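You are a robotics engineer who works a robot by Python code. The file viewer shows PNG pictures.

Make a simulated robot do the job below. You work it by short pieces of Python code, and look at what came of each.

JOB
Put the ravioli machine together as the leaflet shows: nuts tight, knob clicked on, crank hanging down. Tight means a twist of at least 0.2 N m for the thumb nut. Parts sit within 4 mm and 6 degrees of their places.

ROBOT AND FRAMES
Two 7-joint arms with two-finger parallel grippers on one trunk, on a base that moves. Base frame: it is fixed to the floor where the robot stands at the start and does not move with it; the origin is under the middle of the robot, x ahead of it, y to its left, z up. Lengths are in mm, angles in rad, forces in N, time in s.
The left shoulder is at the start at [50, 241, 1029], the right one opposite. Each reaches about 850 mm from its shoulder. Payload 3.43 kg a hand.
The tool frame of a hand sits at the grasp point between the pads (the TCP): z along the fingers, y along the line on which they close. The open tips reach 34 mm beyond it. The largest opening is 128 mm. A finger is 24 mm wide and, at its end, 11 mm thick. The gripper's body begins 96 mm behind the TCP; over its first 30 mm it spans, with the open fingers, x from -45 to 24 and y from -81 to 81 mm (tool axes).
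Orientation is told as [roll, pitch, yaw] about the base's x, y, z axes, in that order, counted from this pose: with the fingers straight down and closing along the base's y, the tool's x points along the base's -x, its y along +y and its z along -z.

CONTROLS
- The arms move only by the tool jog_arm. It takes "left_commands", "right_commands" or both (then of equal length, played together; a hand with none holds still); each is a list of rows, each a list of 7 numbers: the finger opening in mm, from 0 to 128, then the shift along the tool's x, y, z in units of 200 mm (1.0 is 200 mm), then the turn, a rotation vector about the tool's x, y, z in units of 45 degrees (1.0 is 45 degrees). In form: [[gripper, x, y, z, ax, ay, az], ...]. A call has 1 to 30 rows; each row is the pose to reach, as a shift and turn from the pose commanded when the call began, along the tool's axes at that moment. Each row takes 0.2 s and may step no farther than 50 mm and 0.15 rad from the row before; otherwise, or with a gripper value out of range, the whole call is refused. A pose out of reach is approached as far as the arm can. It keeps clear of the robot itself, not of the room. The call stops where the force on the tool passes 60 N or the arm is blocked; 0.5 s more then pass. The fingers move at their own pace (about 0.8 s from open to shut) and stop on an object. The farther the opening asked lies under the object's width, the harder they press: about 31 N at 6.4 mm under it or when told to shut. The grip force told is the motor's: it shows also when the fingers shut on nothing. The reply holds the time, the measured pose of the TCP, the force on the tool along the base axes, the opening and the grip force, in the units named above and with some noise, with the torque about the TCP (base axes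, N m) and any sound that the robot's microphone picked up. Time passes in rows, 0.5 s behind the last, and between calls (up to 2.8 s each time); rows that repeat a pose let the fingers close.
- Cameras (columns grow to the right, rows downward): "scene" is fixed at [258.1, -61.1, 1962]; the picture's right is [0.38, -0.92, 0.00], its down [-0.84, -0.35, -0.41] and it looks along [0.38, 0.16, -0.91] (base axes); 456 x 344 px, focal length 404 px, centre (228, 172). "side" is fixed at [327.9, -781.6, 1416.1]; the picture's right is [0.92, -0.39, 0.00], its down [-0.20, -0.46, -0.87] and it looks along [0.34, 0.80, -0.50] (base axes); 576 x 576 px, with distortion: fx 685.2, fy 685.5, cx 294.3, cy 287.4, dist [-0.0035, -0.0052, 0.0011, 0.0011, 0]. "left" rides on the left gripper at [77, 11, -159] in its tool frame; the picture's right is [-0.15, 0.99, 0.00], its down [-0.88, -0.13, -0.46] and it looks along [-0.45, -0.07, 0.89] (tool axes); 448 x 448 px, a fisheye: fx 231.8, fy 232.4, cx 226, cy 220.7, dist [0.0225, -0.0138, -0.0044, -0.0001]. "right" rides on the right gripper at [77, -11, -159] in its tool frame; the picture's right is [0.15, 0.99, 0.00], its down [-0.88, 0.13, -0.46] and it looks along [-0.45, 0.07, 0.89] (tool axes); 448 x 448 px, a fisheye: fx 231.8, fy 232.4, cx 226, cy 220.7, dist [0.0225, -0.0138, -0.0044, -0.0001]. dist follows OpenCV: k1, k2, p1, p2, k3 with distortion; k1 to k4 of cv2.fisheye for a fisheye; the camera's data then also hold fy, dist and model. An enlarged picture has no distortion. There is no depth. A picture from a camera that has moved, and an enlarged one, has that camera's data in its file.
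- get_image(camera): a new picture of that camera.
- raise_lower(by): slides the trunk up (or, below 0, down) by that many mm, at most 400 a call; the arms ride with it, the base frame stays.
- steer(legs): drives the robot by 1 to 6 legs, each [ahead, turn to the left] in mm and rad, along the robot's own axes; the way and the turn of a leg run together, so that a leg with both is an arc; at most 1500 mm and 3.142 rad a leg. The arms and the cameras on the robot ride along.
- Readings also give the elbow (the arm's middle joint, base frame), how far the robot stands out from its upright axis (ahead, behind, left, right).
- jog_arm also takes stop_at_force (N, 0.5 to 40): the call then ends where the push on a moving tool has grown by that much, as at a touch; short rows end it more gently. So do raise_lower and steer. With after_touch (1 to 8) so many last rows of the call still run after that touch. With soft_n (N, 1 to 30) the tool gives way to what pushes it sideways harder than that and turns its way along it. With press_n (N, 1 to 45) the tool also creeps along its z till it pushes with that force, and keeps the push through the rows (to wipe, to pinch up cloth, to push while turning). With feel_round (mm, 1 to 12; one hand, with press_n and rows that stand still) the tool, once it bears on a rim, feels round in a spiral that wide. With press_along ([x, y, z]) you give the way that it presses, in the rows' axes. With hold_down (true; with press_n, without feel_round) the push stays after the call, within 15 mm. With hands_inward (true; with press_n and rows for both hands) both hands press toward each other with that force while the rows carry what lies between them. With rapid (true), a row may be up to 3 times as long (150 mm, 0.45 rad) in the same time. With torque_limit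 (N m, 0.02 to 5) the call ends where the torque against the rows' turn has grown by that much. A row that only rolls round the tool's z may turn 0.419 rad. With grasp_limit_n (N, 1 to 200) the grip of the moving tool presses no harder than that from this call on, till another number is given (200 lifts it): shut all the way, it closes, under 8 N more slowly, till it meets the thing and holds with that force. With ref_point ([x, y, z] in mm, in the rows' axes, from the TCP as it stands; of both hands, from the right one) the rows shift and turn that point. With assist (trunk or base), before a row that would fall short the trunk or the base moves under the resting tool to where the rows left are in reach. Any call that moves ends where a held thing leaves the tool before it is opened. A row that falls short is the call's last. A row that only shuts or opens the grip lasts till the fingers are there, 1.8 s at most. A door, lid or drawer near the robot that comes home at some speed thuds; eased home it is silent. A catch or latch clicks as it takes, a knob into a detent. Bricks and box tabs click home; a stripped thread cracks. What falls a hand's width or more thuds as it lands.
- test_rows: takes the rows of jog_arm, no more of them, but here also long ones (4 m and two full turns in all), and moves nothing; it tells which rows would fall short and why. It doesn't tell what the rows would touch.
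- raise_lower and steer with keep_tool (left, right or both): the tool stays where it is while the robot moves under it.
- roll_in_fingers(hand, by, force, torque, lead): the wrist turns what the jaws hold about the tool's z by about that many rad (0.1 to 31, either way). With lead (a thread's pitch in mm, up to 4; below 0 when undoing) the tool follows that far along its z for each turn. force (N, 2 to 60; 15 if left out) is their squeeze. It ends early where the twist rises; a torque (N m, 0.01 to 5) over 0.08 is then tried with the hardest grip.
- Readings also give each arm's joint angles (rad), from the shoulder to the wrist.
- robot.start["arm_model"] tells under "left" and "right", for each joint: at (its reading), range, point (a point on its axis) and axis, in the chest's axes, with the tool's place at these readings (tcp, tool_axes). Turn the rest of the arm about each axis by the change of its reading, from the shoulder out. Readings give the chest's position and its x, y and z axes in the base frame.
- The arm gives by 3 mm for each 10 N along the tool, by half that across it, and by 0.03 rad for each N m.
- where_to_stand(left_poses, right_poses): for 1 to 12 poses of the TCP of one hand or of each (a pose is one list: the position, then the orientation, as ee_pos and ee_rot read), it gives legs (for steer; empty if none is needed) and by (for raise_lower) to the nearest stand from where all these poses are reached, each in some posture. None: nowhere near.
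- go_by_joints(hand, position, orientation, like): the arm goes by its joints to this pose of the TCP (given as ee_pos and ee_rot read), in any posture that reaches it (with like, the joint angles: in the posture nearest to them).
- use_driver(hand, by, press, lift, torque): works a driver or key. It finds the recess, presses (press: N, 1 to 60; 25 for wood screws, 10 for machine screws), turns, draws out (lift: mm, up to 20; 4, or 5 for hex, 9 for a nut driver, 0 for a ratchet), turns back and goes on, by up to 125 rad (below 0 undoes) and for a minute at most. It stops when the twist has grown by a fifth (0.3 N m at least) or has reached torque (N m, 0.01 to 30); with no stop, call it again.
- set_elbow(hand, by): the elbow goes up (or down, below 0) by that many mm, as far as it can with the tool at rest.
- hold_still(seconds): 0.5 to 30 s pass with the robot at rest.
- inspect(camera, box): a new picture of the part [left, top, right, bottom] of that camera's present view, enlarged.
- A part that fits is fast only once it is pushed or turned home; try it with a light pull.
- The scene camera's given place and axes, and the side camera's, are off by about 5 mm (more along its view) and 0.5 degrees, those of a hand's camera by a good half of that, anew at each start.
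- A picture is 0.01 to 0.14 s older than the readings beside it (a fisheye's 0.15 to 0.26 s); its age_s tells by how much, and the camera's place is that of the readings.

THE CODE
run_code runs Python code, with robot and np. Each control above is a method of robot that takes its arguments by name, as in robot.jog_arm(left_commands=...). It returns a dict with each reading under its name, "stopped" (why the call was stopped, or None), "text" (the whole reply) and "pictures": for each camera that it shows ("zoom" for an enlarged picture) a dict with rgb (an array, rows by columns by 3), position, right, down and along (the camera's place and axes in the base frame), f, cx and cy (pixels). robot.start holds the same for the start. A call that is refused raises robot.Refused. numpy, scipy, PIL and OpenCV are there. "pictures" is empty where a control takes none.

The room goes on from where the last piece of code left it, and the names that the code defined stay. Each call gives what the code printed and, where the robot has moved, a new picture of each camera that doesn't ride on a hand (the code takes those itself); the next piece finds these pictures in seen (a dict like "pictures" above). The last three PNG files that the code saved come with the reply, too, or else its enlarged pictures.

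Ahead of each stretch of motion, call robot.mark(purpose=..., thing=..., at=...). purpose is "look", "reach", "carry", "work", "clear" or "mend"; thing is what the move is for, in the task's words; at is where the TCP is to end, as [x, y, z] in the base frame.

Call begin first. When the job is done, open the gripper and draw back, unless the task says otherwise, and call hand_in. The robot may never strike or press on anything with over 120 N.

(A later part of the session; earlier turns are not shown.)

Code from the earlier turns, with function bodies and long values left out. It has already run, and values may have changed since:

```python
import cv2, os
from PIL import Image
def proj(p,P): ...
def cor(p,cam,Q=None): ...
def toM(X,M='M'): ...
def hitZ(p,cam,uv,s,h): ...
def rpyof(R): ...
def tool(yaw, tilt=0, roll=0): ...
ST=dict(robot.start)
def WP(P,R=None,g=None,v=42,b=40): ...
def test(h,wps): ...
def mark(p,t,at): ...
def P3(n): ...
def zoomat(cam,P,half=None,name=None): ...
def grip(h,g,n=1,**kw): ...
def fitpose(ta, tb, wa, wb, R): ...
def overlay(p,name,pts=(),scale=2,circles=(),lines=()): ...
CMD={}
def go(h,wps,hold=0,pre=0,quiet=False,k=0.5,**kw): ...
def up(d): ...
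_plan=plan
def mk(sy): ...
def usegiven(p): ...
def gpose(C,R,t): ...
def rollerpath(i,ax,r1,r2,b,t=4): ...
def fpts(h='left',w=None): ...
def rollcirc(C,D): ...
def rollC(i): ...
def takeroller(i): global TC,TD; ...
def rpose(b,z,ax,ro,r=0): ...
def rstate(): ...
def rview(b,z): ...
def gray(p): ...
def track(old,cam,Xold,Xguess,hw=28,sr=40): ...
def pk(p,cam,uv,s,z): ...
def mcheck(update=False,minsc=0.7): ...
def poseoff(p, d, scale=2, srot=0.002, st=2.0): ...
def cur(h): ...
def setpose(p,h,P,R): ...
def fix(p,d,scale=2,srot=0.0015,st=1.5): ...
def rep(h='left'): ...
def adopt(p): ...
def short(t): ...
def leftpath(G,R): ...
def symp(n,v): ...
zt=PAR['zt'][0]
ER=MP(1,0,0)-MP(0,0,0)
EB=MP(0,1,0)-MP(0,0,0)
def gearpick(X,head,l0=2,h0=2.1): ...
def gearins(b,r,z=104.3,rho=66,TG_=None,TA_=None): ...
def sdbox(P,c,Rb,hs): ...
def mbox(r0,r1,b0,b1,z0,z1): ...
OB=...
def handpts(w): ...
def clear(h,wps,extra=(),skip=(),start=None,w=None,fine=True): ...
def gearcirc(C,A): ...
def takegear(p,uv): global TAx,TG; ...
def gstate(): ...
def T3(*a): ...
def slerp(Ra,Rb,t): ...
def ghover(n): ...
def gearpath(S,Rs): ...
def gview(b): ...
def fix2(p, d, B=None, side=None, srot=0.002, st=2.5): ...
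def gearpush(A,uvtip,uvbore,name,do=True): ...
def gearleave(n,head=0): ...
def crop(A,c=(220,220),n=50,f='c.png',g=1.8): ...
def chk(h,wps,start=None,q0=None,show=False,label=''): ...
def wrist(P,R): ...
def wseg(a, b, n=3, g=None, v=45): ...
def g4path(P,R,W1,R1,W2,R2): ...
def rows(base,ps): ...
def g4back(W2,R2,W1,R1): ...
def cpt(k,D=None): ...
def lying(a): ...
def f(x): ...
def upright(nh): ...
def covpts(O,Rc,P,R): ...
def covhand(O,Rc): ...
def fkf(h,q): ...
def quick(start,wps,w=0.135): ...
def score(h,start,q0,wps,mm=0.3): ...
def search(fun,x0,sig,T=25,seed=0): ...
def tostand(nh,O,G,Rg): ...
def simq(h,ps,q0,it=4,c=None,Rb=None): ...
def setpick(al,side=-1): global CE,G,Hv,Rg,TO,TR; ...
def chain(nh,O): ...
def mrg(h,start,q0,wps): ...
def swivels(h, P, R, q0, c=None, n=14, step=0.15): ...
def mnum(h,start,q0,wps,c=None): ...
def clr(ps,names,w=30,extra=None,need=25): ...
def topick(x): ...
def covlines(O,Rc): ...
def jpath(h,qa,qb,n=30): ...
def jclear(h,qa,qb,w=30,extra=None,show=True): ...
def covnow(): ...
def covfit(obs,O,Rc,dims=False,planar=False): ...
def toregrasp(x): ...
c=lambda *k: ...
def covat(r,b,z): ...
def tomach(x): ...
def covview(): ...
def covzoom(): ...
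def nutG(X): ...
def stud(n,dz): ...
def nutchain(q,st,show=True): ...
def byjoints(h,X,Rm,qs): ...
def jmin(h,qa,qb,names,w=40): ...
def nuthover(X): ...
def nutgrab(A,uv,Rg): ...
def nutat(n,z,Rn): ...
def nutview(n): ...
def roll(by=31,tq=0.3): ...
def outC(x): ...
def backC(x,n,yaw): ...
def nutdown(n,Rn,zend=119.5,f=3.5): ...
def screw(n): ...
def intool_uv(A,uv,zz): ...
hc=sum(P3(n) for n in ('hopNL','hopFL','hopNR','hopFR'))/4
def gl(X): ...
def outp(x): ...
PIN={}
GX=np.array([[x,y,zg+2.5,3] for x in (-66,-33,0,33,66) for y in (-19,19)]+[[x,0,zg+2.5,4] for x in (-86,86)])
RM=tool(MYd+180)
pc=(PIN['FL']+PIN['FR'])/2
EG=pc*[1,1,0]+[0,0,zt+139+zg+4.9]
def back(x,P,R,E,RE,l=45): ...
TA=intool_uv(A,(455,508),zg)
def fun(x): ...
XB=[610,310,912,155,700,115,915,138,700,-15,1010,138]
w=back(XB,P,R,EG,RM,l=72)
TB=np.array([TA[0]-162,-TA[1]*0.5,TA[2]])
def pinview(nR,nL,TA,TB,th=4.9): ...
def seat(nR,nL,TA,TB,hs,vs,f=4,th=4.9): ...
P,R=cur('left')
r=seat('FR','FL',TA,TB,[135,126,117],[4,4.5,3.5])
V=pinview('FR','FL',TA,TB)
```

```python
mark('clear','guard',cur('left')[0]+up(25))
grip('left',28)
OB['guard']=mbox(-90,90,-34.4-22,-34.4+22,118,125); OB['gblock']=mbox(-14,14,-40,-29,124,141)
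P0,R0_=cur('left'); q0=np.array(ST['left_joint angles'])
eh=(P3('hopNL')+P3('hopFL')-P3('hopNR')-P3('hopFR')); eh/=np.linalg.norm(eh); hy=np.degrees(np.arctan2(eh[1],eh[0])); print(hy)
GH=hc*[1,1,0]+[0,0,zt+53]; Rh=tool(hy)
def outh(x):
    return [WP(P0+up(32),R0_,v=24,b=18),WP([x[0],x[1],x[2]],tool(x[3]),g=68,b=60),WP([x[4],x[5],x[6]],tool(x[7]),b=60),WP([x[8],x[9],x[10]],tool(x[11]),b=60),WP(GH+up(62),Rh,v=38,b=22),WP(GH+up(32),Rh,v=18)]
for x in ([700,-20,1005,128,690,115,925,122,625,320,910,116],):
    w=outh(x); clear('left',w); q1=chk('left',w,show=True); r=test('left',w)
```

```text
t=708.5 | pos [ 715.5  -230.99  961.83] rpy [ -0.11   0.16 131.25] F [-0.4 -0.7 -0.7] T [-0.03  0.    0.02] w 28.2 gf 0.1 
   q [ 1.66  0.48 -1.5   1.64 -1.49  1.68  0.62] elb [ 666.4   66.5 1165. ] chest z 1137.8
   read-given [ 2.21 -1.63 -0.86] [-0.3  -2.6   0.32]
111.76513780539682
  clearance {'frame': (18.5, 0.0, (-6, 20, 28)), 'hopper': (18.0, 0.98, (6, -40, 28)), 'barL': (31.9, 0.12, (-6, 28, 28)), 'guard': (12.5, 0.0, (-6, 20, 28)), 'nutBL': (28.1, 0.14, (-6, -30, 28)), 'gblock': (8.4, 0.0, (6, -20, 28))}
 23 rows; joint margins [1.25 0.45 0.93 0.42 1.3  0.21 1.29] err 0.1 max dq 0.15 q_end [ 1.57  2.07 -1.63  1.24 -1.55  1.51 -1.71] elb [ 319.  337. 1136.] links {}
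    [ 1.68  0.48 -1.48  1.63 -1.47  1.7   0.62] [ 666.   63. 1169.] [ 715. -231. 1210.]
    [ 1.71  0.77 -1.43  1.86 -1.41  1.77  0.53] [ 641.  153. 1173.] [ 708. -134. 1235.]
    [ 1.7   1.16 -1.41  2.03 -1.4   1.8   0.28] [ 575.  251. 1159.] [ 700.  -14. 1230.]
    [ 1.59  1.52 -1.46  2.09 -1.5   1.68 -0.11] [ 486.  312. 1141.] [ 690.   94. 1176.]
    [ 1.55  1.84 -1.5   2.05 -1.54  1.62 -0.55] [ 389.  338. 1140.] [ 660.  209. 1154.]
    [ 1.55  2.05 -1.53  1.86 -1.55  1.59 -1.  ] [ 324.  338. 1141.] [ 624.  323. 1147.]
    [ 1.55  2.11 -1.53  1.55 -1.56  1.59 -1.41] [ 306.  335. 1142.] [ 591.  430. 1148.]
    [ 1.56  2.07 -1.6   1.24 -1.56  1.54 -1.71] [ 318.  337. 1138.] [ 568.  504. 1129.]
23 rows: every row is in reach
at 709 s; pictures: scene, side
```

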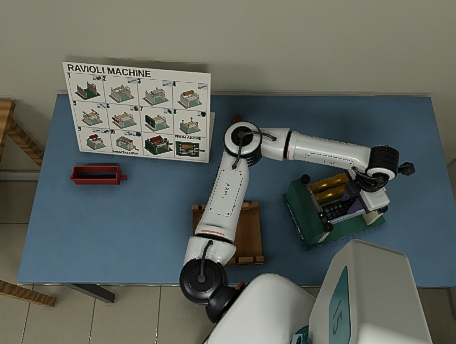

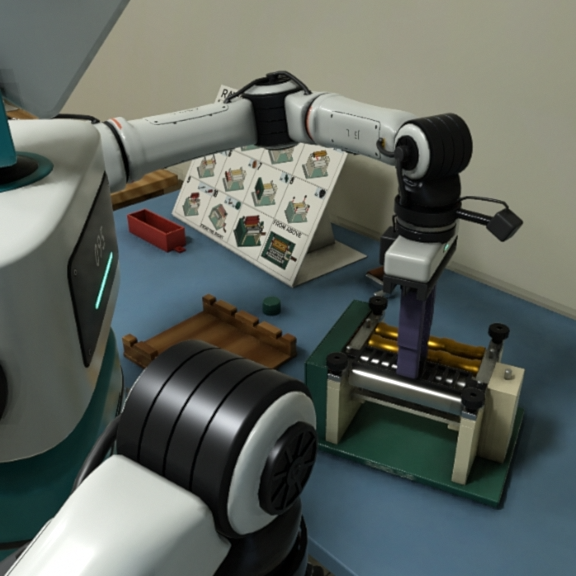

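```python
w=outh([700,-20,1005,128,690,115,925,122,625,320,910,116])
w[-1]=WP(GH+up(30),Rh,v=22,b=8); w.append(WP(GH,Rh,v=13))
mark('reach','hopper',GH)
r=go('left',w,hold=1,k=0.7)
A=zoomat('left',hc,half=140); overlay(A,'a.png',pts=['hopNL','hopFL','hopNR','hopFR','hopr'])
B=zoomat('side',hc-up(15),half=48); P,R=cur('left'); overlay(B,'b.png',pts=['hopNL','hopFL','hopNR','hopFR','hopr']+[P+R@[x,y,34.3] for x in (-12,12) for y in (-45,45)])
print([(proj(cor(A,'left'),P3(n))*2).round(1) for n in ('hopNL','hopFL','hopNR','hopFR','hopr')])
```

```text
t=713.9 | pos [566.41 503.53 852.44] rpy [ -0.16  -0.11 111.99] F [0.  0.1 0. ] T [0.03 0.01 0.01] w 67.6 gf 0.2 
   q [ 1.59  2.06 -1.73  1.24 -1.53  1.43 -1.71] elb [ 323.4  334.8 1129.2] chest z 1135.0
   read-given [-0.01 -2.26 -0.87] [ 0.24 -0.18 -0.95]
   err [-1.7  -0.53  0.98] [ 0.16 -0.11  0.23]
[array([535.4, 618.4]), array([423., 633.]), array([494.7, 239.4]), array([336.9, 266.8]), array([415.5, 208.7])]
at 714 s; pictures: scene, side, a.png, b.png
```

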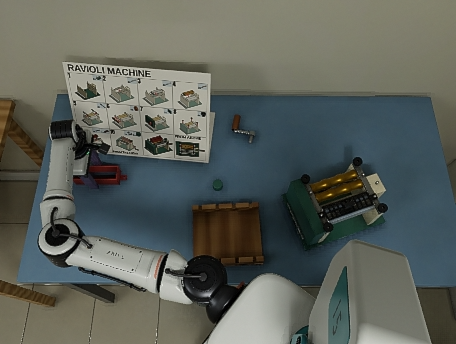

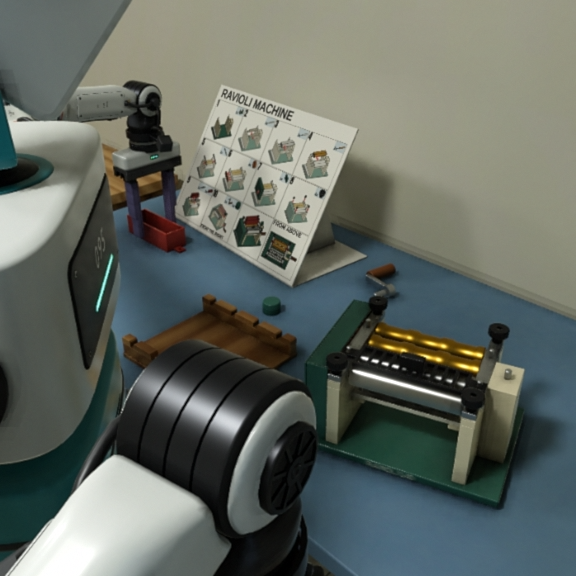

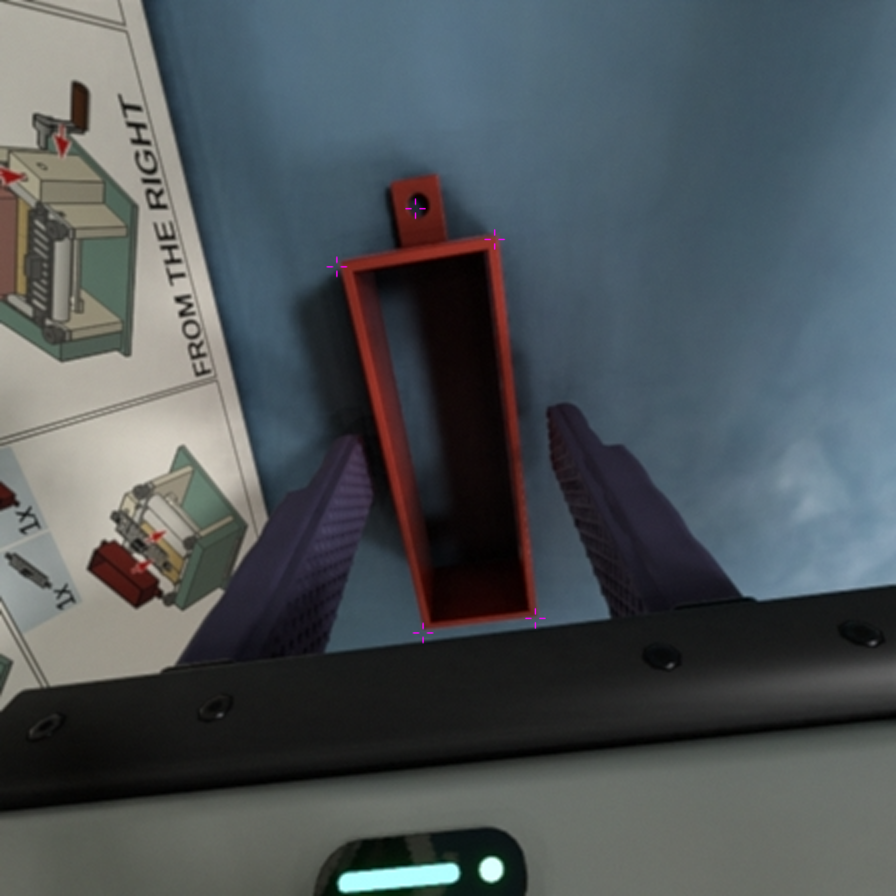

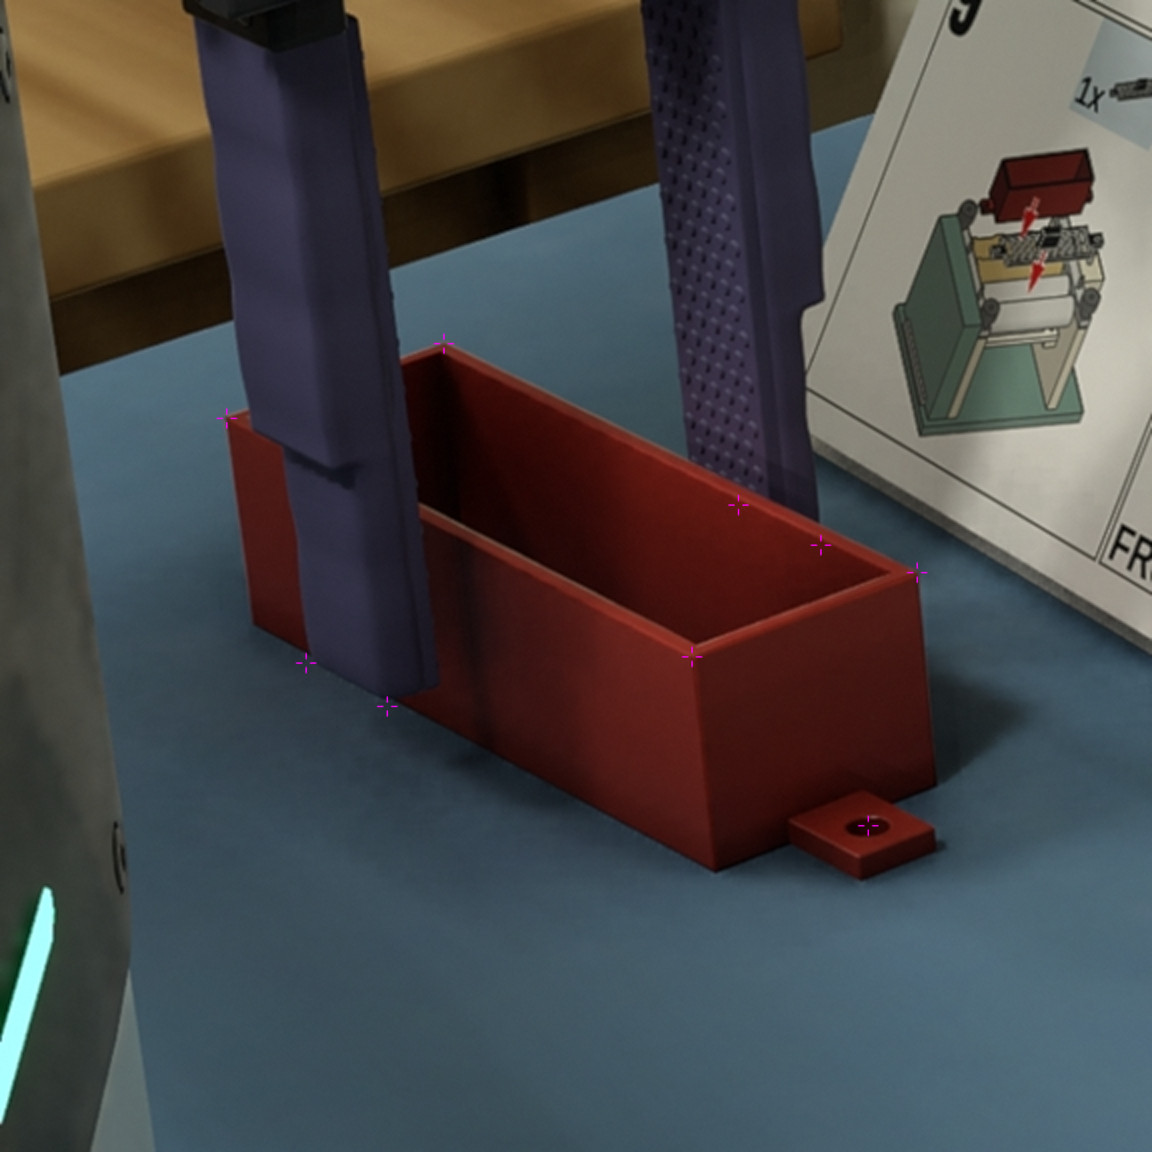

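```python
grip('left',39)
A=zoomat('left',P3('hopr'),half=38); overlay(A,'a.png',pts=['hopr']); print(proj(cor(A,'left'),P3('hopr'))*2)
Z=zoomat('left',hitZ(zoomat('left',hc,half=140),'left',(40,180),2,35),half=45); 
im=cv2.resize(Z['rgb'],None,fx=2,fy=2,interpolation=cv2.INTER_CUBIC); Image.fromarray(np.rot90(im,-1).copy()).save('b.png')
```

```text
t=714.7 | pos [566.56 504.75 852.28] rpy [ -0.18  -0.1  111.92] F [-0.1  0.3  0.7] T [-0.08  0.01 -0.01] w 45.3 gf 19.2 
   q [ 1.59  2.06 -1.73  1.23 -1.53  1.43 -1.71] elb [ 323.4  334.8 1129.2] chest z 1135.0
   read-given [ 0.88 -0.9   1.63] [0.22 0.21 0.94]
[467.05 497.52]
at 715 s; pictures: scene, side, a.png, b.png
```

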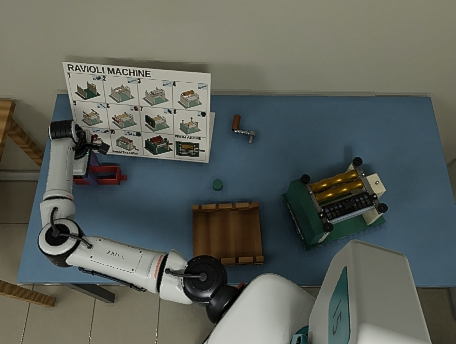

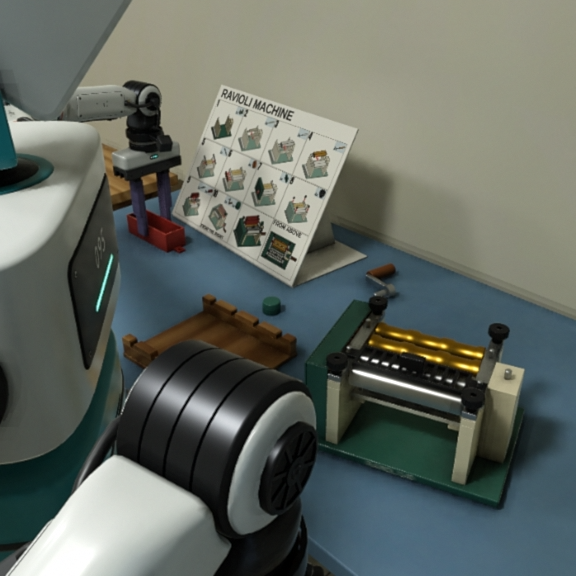

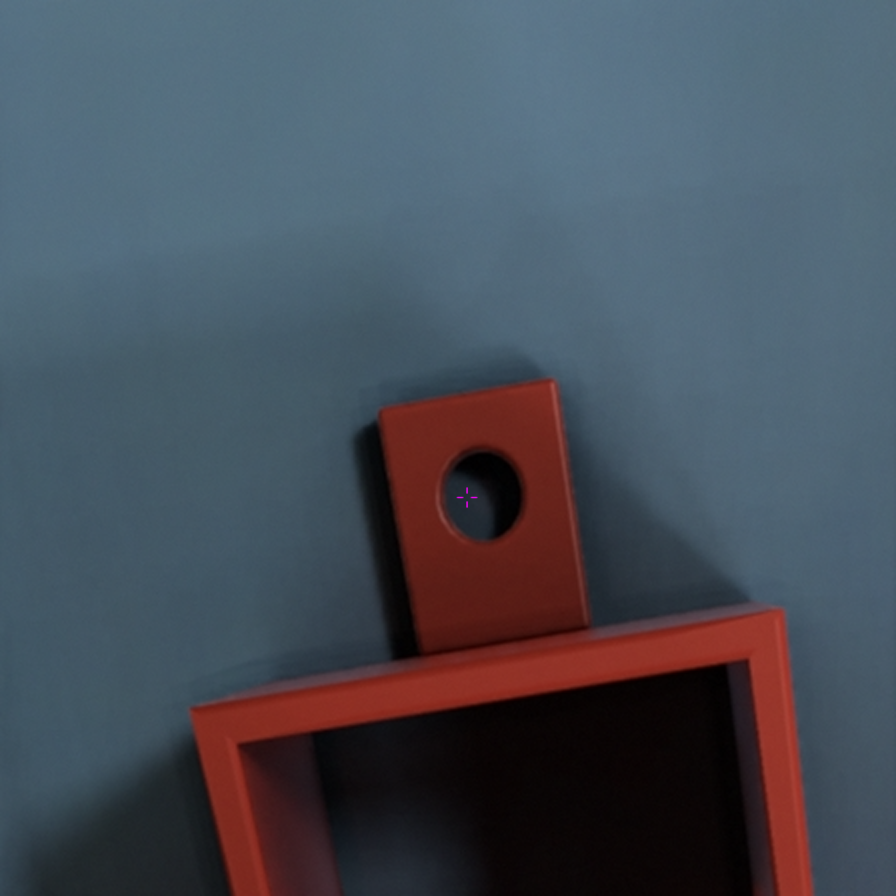

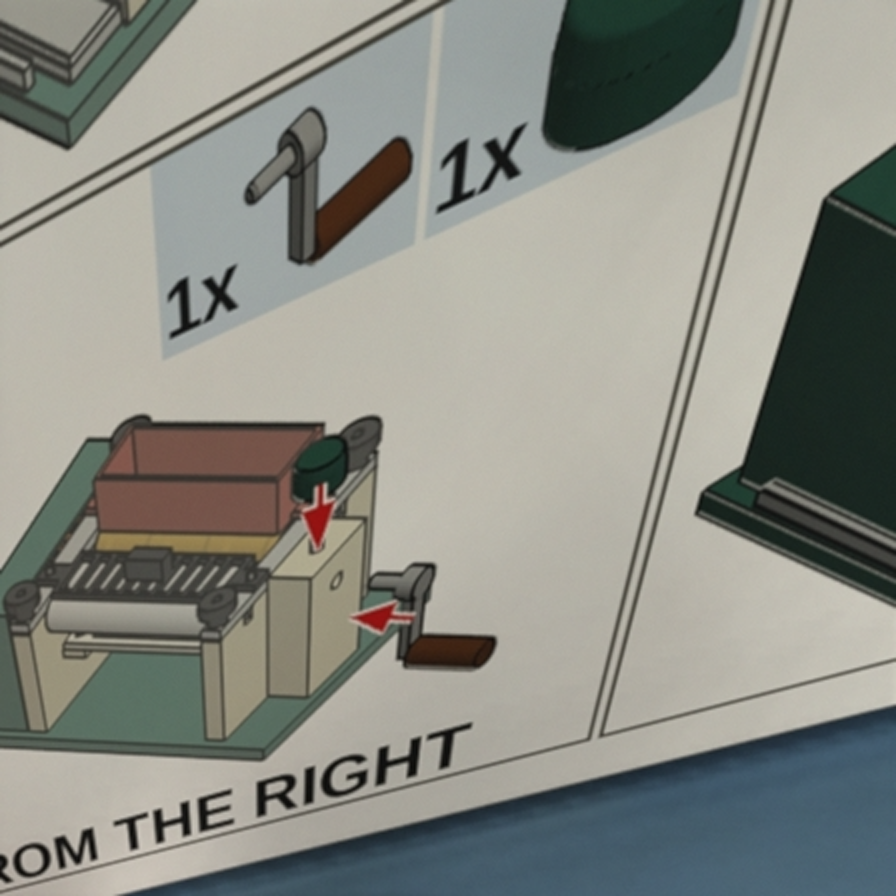

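```python
P,R=cur('left'); zg=(P[2]-zt)-4.9+0.4
TA=intool_uv(A,(481,495),zg); TB=np.array([TA[0]-162,TA[1]*0.3,zg]); print(TA,TB)
HX=np.array([[x,y,zg+2,3] for x in (-66,-33,0,33,66) for y in (-20,20)]+[[x,0,zg+2,4] for x in (-86,86)])
pcb=(PIN['BL']+PIN['BR'])/2
EH,_=fitpose(TA,TB,PIN['BR']*[1,1,0]+[0,0,zt+139.5+4.9],PIN['BL']*[1,1,0]+[0,0,zt+139.5+4.9],RM)
w=[WP(P+up(42),R,v=26,b=22),WP([622,320,915],tool(116),b=60),WP([695,125,935],tool(122),b=60),WP([722,-5,1022],tool(129),b=45),WP(EH+up(26),RM,v=34,b=16),WP(EH,RM,v=13)]
clear('left',w,extra=HX,skip=['hopper'],w=45); q1=chk('left',w); r=test('left',w)
```

```text
[82.33  0.4  49.33] [-79.67   0.12  49.33]
  clearance {'frame': (19.4, 0.98, (-86, 0, 51)), 'gearbox': (9.1, 0.98, (86, 0, 51)), 'table': (6.4, 0.0, (86, 0, 51)), 'cover': (12.0, 0.98, (-86, 0, 51)), 'barL': (4.7, 0.98, (-86, 0, 51)), 'barR': (4.4, 0.98, (86, 0, 51)), 'guard': (29.3, 0.98, (-33, 20, 51)), 'nutBL': (4.1, 0.98, (-66, -20, 51)), 'nutBR': (4.7, 0.98, (66, -20, 51))}
 23 rows; joint margins [1.27 0.45 0.88 0.46 1.31 0.12 1.29] err 0.1 max dq 0.16 q_end [ 1.66  0.56 -1.41  1.51 -1.51  1.79  0.42] elb [ 661.   90. 1163.] links {}
23 rows: every row is in reach
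at 715 s; pictures: scene, side
```

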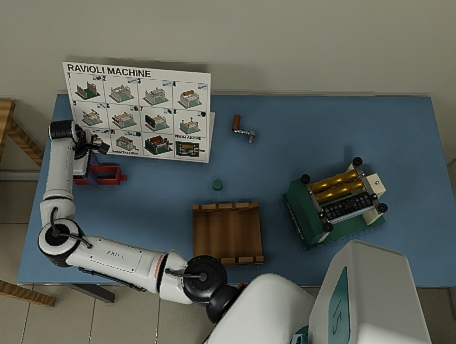

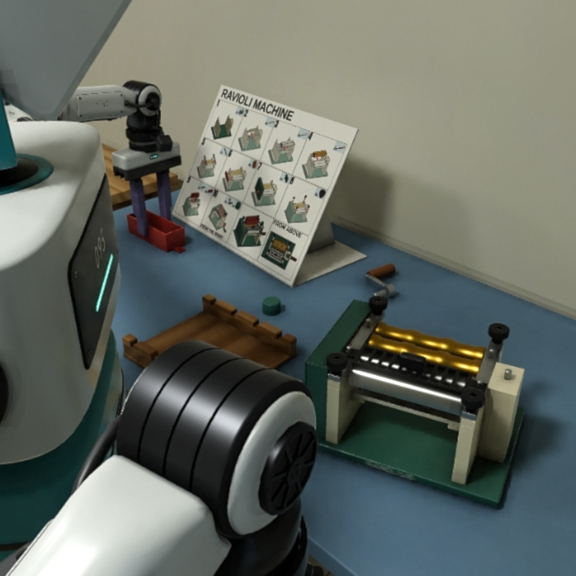

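```python
ps=_plan('left',[{**q,'v':10} for q in w[:-1]],None,0.05)
W=np.concatenate([p[0]+HX[:,:3]@p[1].T for p in ps]); m={n:round(float(sdbox(W,*OB[n]).min()-3),1) for n in ('nutBL','cover','leaflet','knob','barL')}; print(m)
if min(m.values())>14:
    mark('carry','hopper',EH)
    r=go('left',w,hold=1,k=0.7)
    V=pinview('BR','BL',TA,TB)
```

```text
{'nutBL': 25.6, 'cover': 34.6, 'leaflet': 54.3, 'knob': 50.4, 'barL': 31.5}
t=719.7 | pos [ 766.96 -183.41  991.75] rpy [  0.14  -0.06 131.38] F [-0.3  0.3  0.4] T [ 0.   -0.01  0.  ] w 45.4 gf 31.0 
   q [ 1.68  0.56 -1.44  1.51 -1.49  1.76  0.41] elb [ 660.3   91.5 1167.6] chest z 1135.3
   read-given [-0.53 -0.38  0.71] [-0.75 -1.6   1.6 ]
   err [-0.03  0.65 -0.44] [-0.05  0.15  0.  ]
holes(top) R [ 80.6   34.72 143.88] L [-81.4   34.99 144.05]
pins [ 80.9   34.58 131.33] [-80.59  34.55 131.49]
side L hole [202.8 151.5] pin [202.5 252.2]
side R hole [202.  150.8] pin [187.3 253.5]
scene L hole [210.8 195.6] pin [202.8 221.3]
scene R hole [211.8 181.8] pin [192.9 209.1]
left L hole [188.2 221.2] pin [185.5 138.5]
left R hole [211.5 258. ] pin [220.  258.9]
at 720 s; pictures: scene, side, a.png
```

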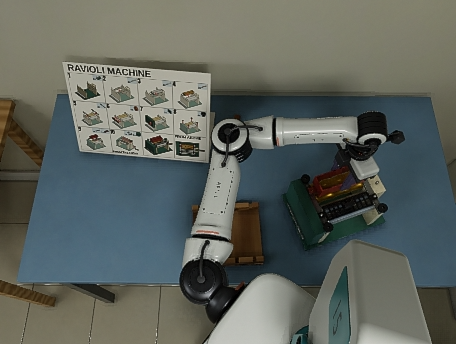

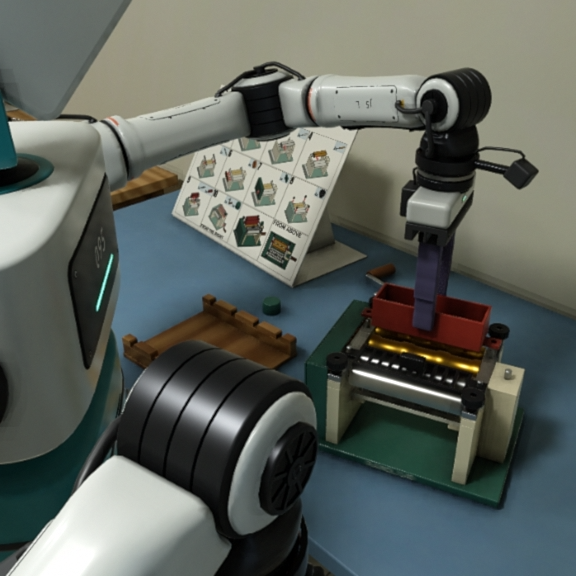

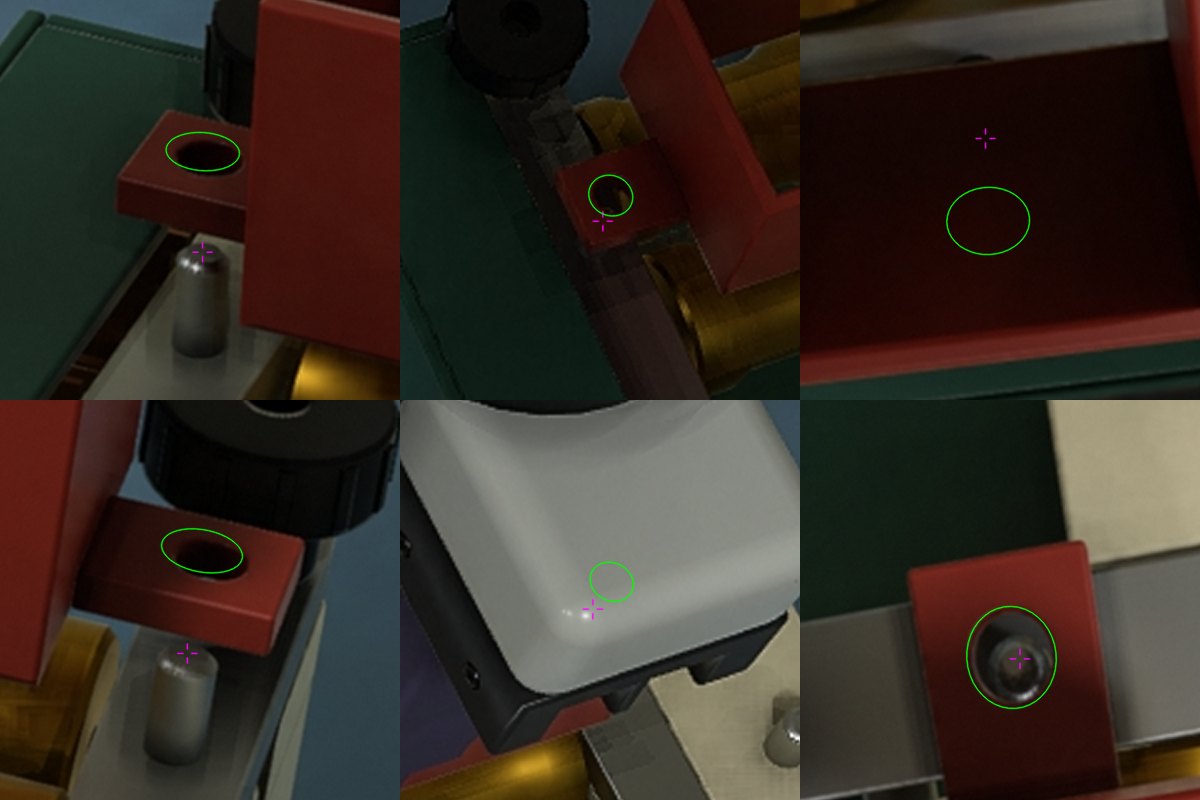

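```python
fix2(V['leftR'],[(PIN['BR'],V['leftRo']+[216,266])],V['sideR'],[(TA,V['sideRo']+[207,158])],st=1.2)
P,R=cur('left'); print(toM(P+R@TA),toM(P+R@TB))
Lw=T3((V['sideL'],'side',V['sideLo']+[205,156],2),(V['sceneL'],'scene',V['sceneLo']+[211,195],2.5)); print('L by tri',toM(Lw))
TB=(TB+R.T@(Lw-P))/2; print(TB)
mark('work','hopper (set it on the rear pins)',pcb*[1,1,0]+[0,0,zt+118.7+54.2])
r=seat('BR','BL',TA,TB,[135,126,117],[4,4.5,3.5])
V=pinview('BR','BL',TA,TB)
```

```text
pose fixed by (M) [ 0.56 -0.44 -0.43] rot [-0.32  0.06 -0.02] res [ 0.15  0.34 -0.65 -0.18]
[ 81.16  34.27 143.46] [-80.84  34.54 143.6 ]
  tri res ([0.049459713150158666, 0.04945971315004305],)
L by tri [-81.15  35.23 143.43]
[-79.83  -0.22  49.41]
[array([ -1.1,  34.6, 189.3]), array([ -1.1,  34.6, 180.3]), array([ -1.1,  34.6, 171.3])] [ -0.    -0.03 131.6 ]
t=721.2 | pos [ 767.34 -183.99  983.14] rpy [ -0.22   0.06 131.68] F [-0.2 -0.4 -0.1] T [ 0.03  0.03 -0.04] w 45.4 gf 30.9 
   q [ 1.67  0.57 -1.45  1.52 -1.5   1.75  0.43] elb [ 660.8   89.6 1164.4] chest z 1135.2
   > stopped in row 5 (left hand): the force on the tool changed by as much as was asked; the commanded pose now lies on the row's line, as far along as the tool got
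   read-given [-0.47 -1.23 -0.27] [-1.84  2.27  1.21]
   err [ 0.41  0.27 13.41] [ 0.08 -0.23  0.07]
lug bottoms [ 81.38  35.36 130.54] [-80.78  35.13 130.28]
holes(top) R [ 81.38  35.36 135.44] L [-80.78  35.13 135.18]
pins [ 80.9   34.58 131.33] [-80.59  34.55 131.49]
side L hole [204.4 185. ] pin [202.5 216.4]
side R hole [211.2 181.4] pin [199.3 217.2]
scene L hole [204.4 196.5] pin [202.8 206.3]
scene R hole [200.  195.9] pin [192.9 209.1]
left L hole [185. 199.] pin [189.1 173.9]
left R hole [211.1 245.9] pin [223.4 252.1]
at 721 s; pictures: scene, side, a.png
```

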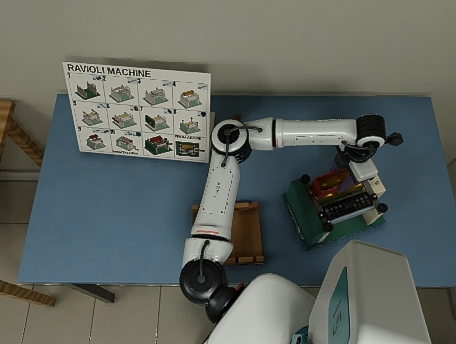

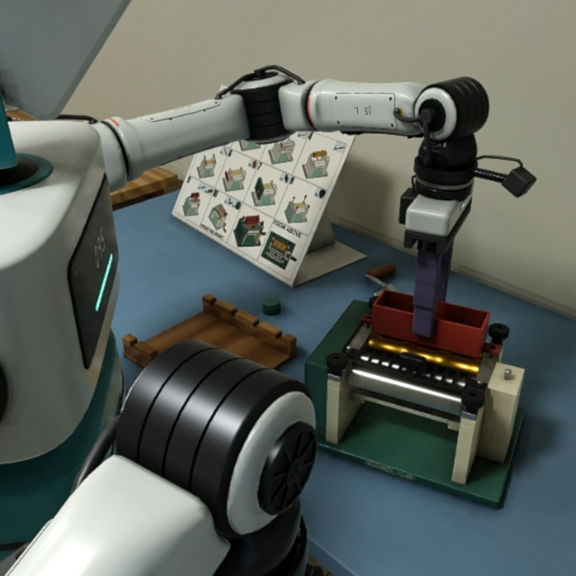

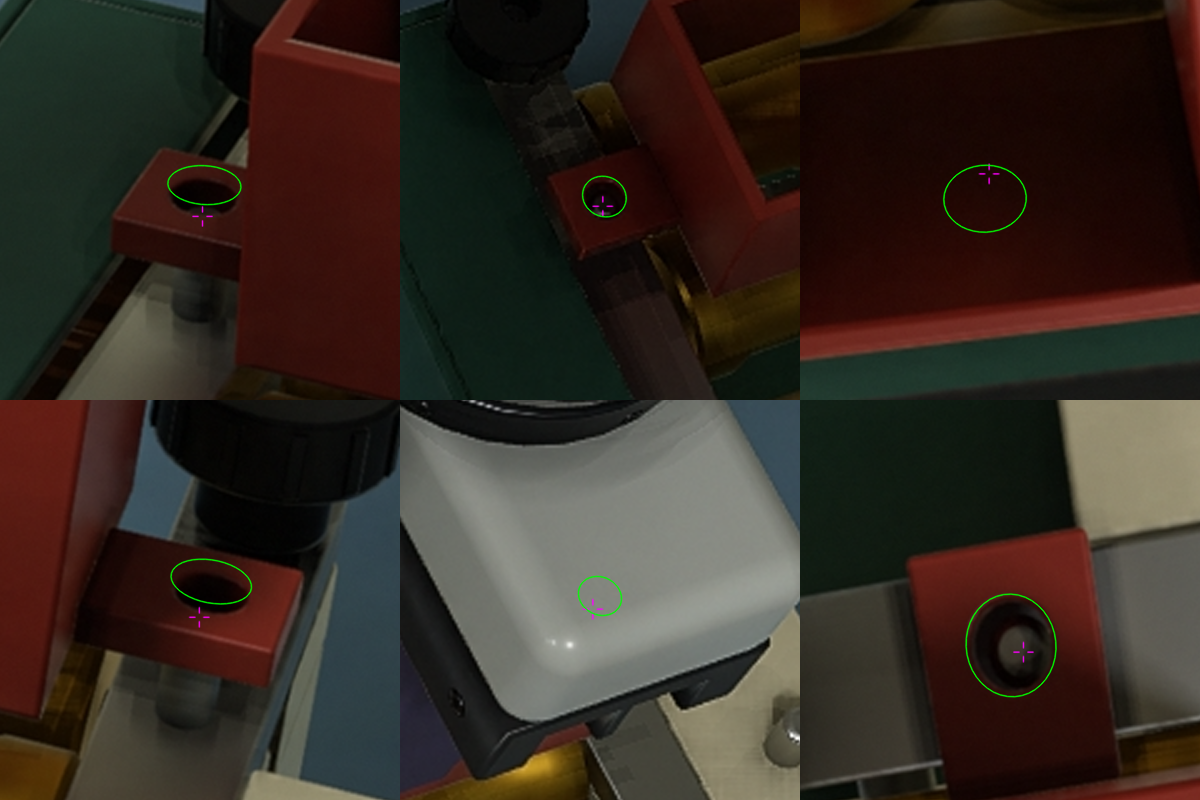

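```python
ims=[]
for k,s,c in (('sideL',2,(201,193)),('sceneL',2.5,(203,198)),('sideR',2,(210,191)),('leftR',2,(210,245))):
    Z=V[k]; o=V[k+'o']; im=cv2.resize(Z['rgb'],None,fx=s*4,fy=s*4,interpolation=cv2.INTER_CUBIC); cx,cy=(o+np.array(c))*4
    im=im[cy-280:cy+280,cx-280:cx+280].astype(float); im=(255*(im/255)**0.55).astype(np.uint8); cv2.drawMarker(im,(280,280),(0,255,255),cv2.MARKER_CROSS,16,1); ims.append(im)
Image.fromarray(np.vstack([np.hstack(ims[:2]),np.hstack(ims[2:])])).save('a.png')
Lw=T3((V['sideL'],'side',V['sideLo']+[201,193],2),(V['sceneL'],'scene',V['sceneLo']+[203,198],2.5)); print('L by tri',toM(Lw))
```

```text
tri res ([0.17274041364408993, 0.1727404136443929],)
L by tri [-80.96  35.13 134.18]
at 721 s; pictures: a.png
```

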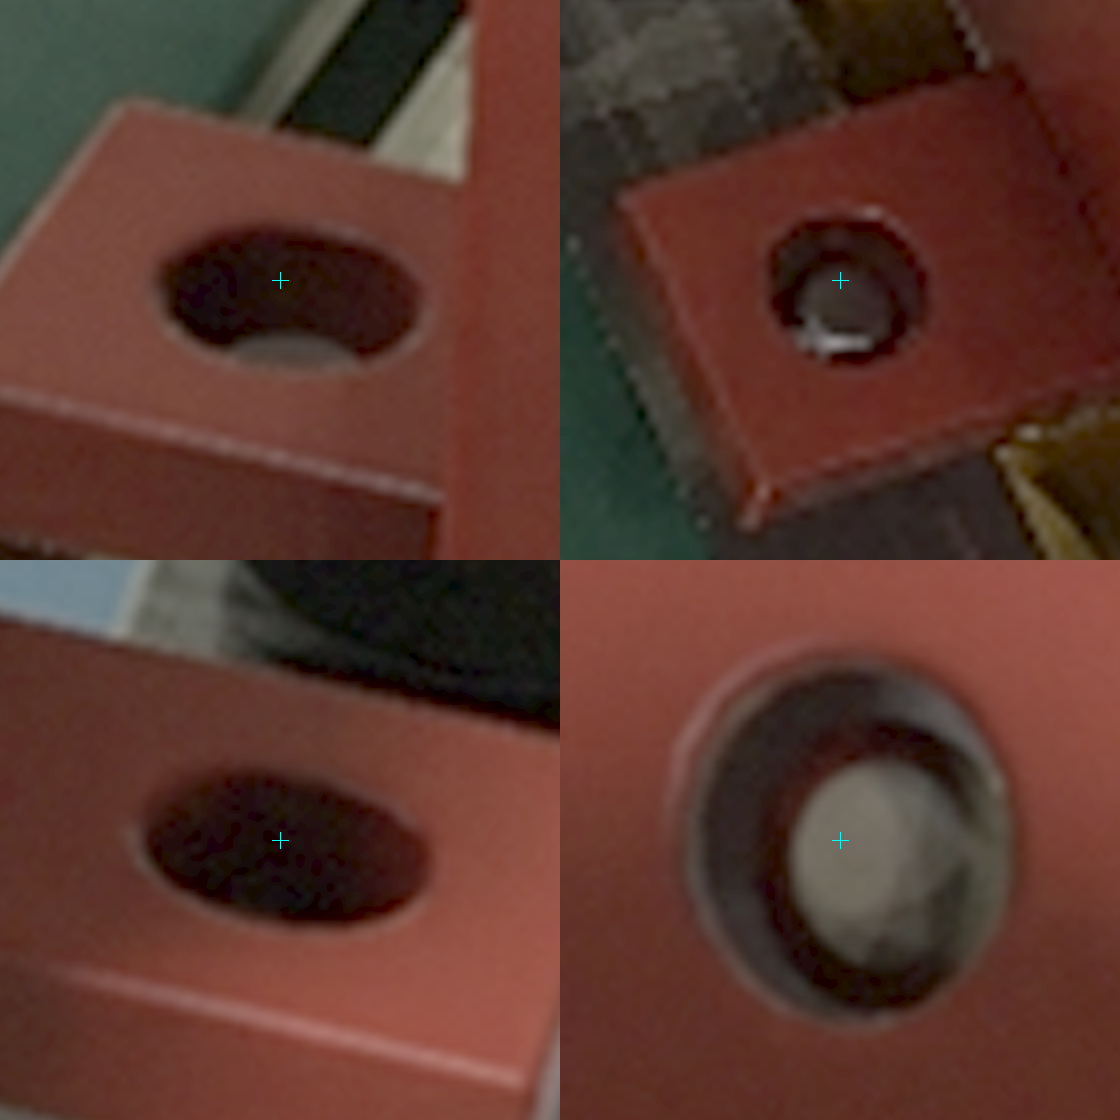

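```python
Lw=T3((V['sideL'],'side',V['sideLo']+[203.7,197],2),(V['sceneL'],'scene',V['sceneLo']+[205,199.5],2.5)); print('L by tri',toM(Lw),'pin',toM(PIN['BL']))
P,R=cur('left'); d=-0.3*ER-0.5*EB
r=go('left',[WP(P+d+up(0.2),R,v=1,b=0),WP(P+d-up(6),R,v=3,b=0),WP(P+d-up(12.5),R,v=3.3)],k=1,stop_at_force=5); CMD.clear()
V=pinview('BR','BL',TA,TB)
```

```text
tri res ([0.11604024133075387, 0.11604024133064779],)
L by tri [-80.58  34.86 133.89] pin [-80.59  34.55 131.49]
t=723.2 | pos [ 767.83 -184.03  972.67] rpy [ -0.16  -0.03 131.73] F [0.5 0.  1.6] T [0.06 0.09 0.  ] w 45.4 gf 30.3 
   q [ 1.65  0.57 -1.45  1.53 -1.51  1.74  0.43] elb [ 660.4   94.2 1160.1] chest z 1135.2
   > stopped in row 6 (left hand): the force on the tool changed by as much as was asked; the commanded pose now lies on the row's line, as far along as the tool got
   read-given [ 0.14 -0.95 -0.75] [-0.22  1.55 -0.17]
   err [1.07 0.07 2.04] [0.03 0.1  0.05]
holes(top) R [ 81.66  35.73 124.85] L [-80.5   35.35 124.84]
pins [ 80.9   34.58 131.33] [-80.59  34.55 131.49]
side L hole [202.6 227.6] pin [202.5 180.2]
side R hole [200.1 228.7] pin [199.3 181.1]
scene L hole [194.7 200.3] pin [202.8 191.3]
scene R hole [198.1 201.5] pin [207.9 194.1]
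left L hole [184.4 163.5] pin [195.6 205.7]
left R hole [211.1 245.9] pin [221.  250.9]
at 724 s; pictures: scene, side, a.png
```

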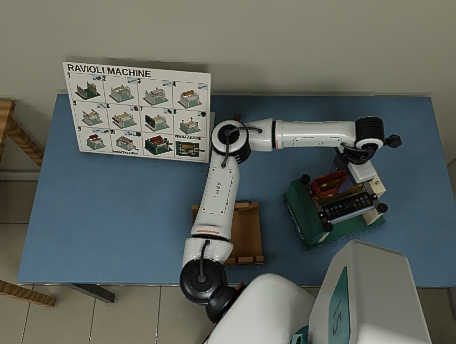

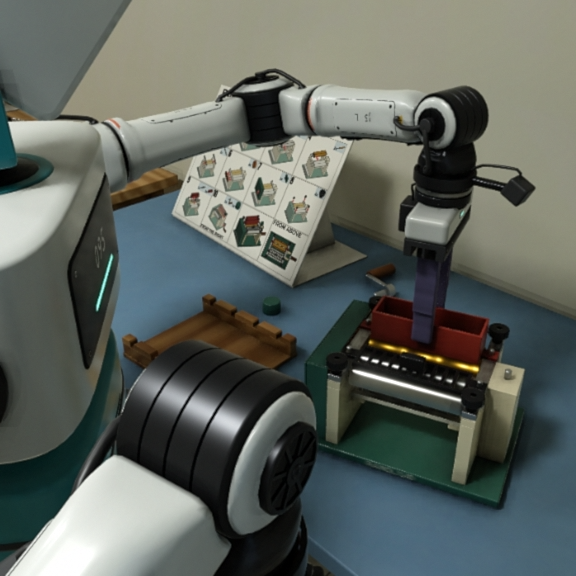

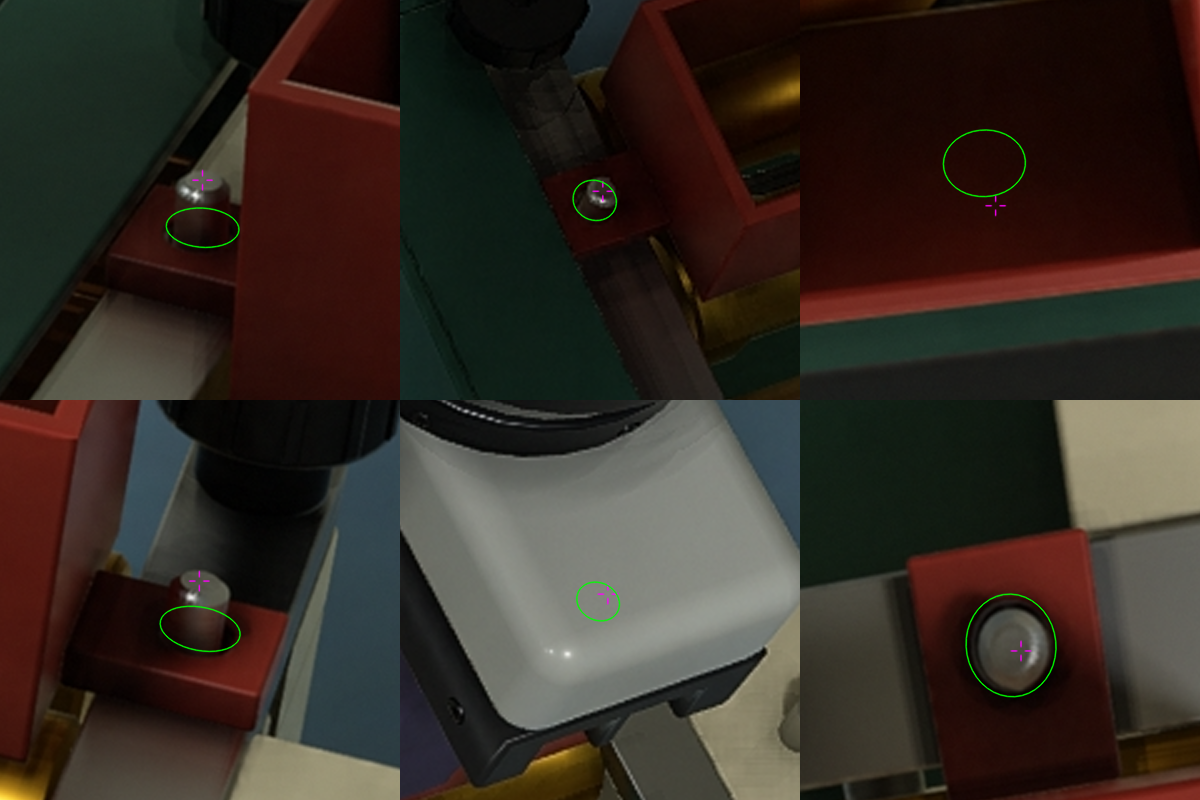

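```python
mark('clear','hopper',cur('left')[0]+up(35))
grip('left',62)
OB['hopper']=mbox(-69,69,34.5-23,34.5+23,118,159)
K0=np.array([681,145,zt+20])
B=zoomat('side',K0-up(10),half=48); overlay(B,'a.png',pts=[K0],circles=[(K0,[0,0,1],14.5),(K0-up(20),[0,0,1],14.5)])
C=zoomat('scene',K0-up(10),half=38); overlay(C,'b.png',pts=[K0],circles=[(K0,[0,0,1],14.5),(K0-up(20),[0,0,1],14.5)],scale=2.5)
print(proj(cor(B,'side'),K0)*2,proj(cor(C,'scene'),K0)*2.5)
```

```text
t=724.5 | pos [ 767.83 -184.04  972.67] rpy [ -0.12  -0.02 131.73] F [ 0.2  0.6 -1.1] T [ 0.02 -0.03 -0.02] w 62.1 gf 0.0 
   q [ 1.65  0.57 -1.45  1.53 -1.51  1.74  0.43] elb [ 660.4   94.2 1160.1] chest z 1135.3
   read-given [ 0.15 -0.93 -0.74] [-1.42  3.03 -0.16]
[576.53 513.25] [576.2  407.09]
at 724 s; pictures: scene, side, a.png, b.png
```

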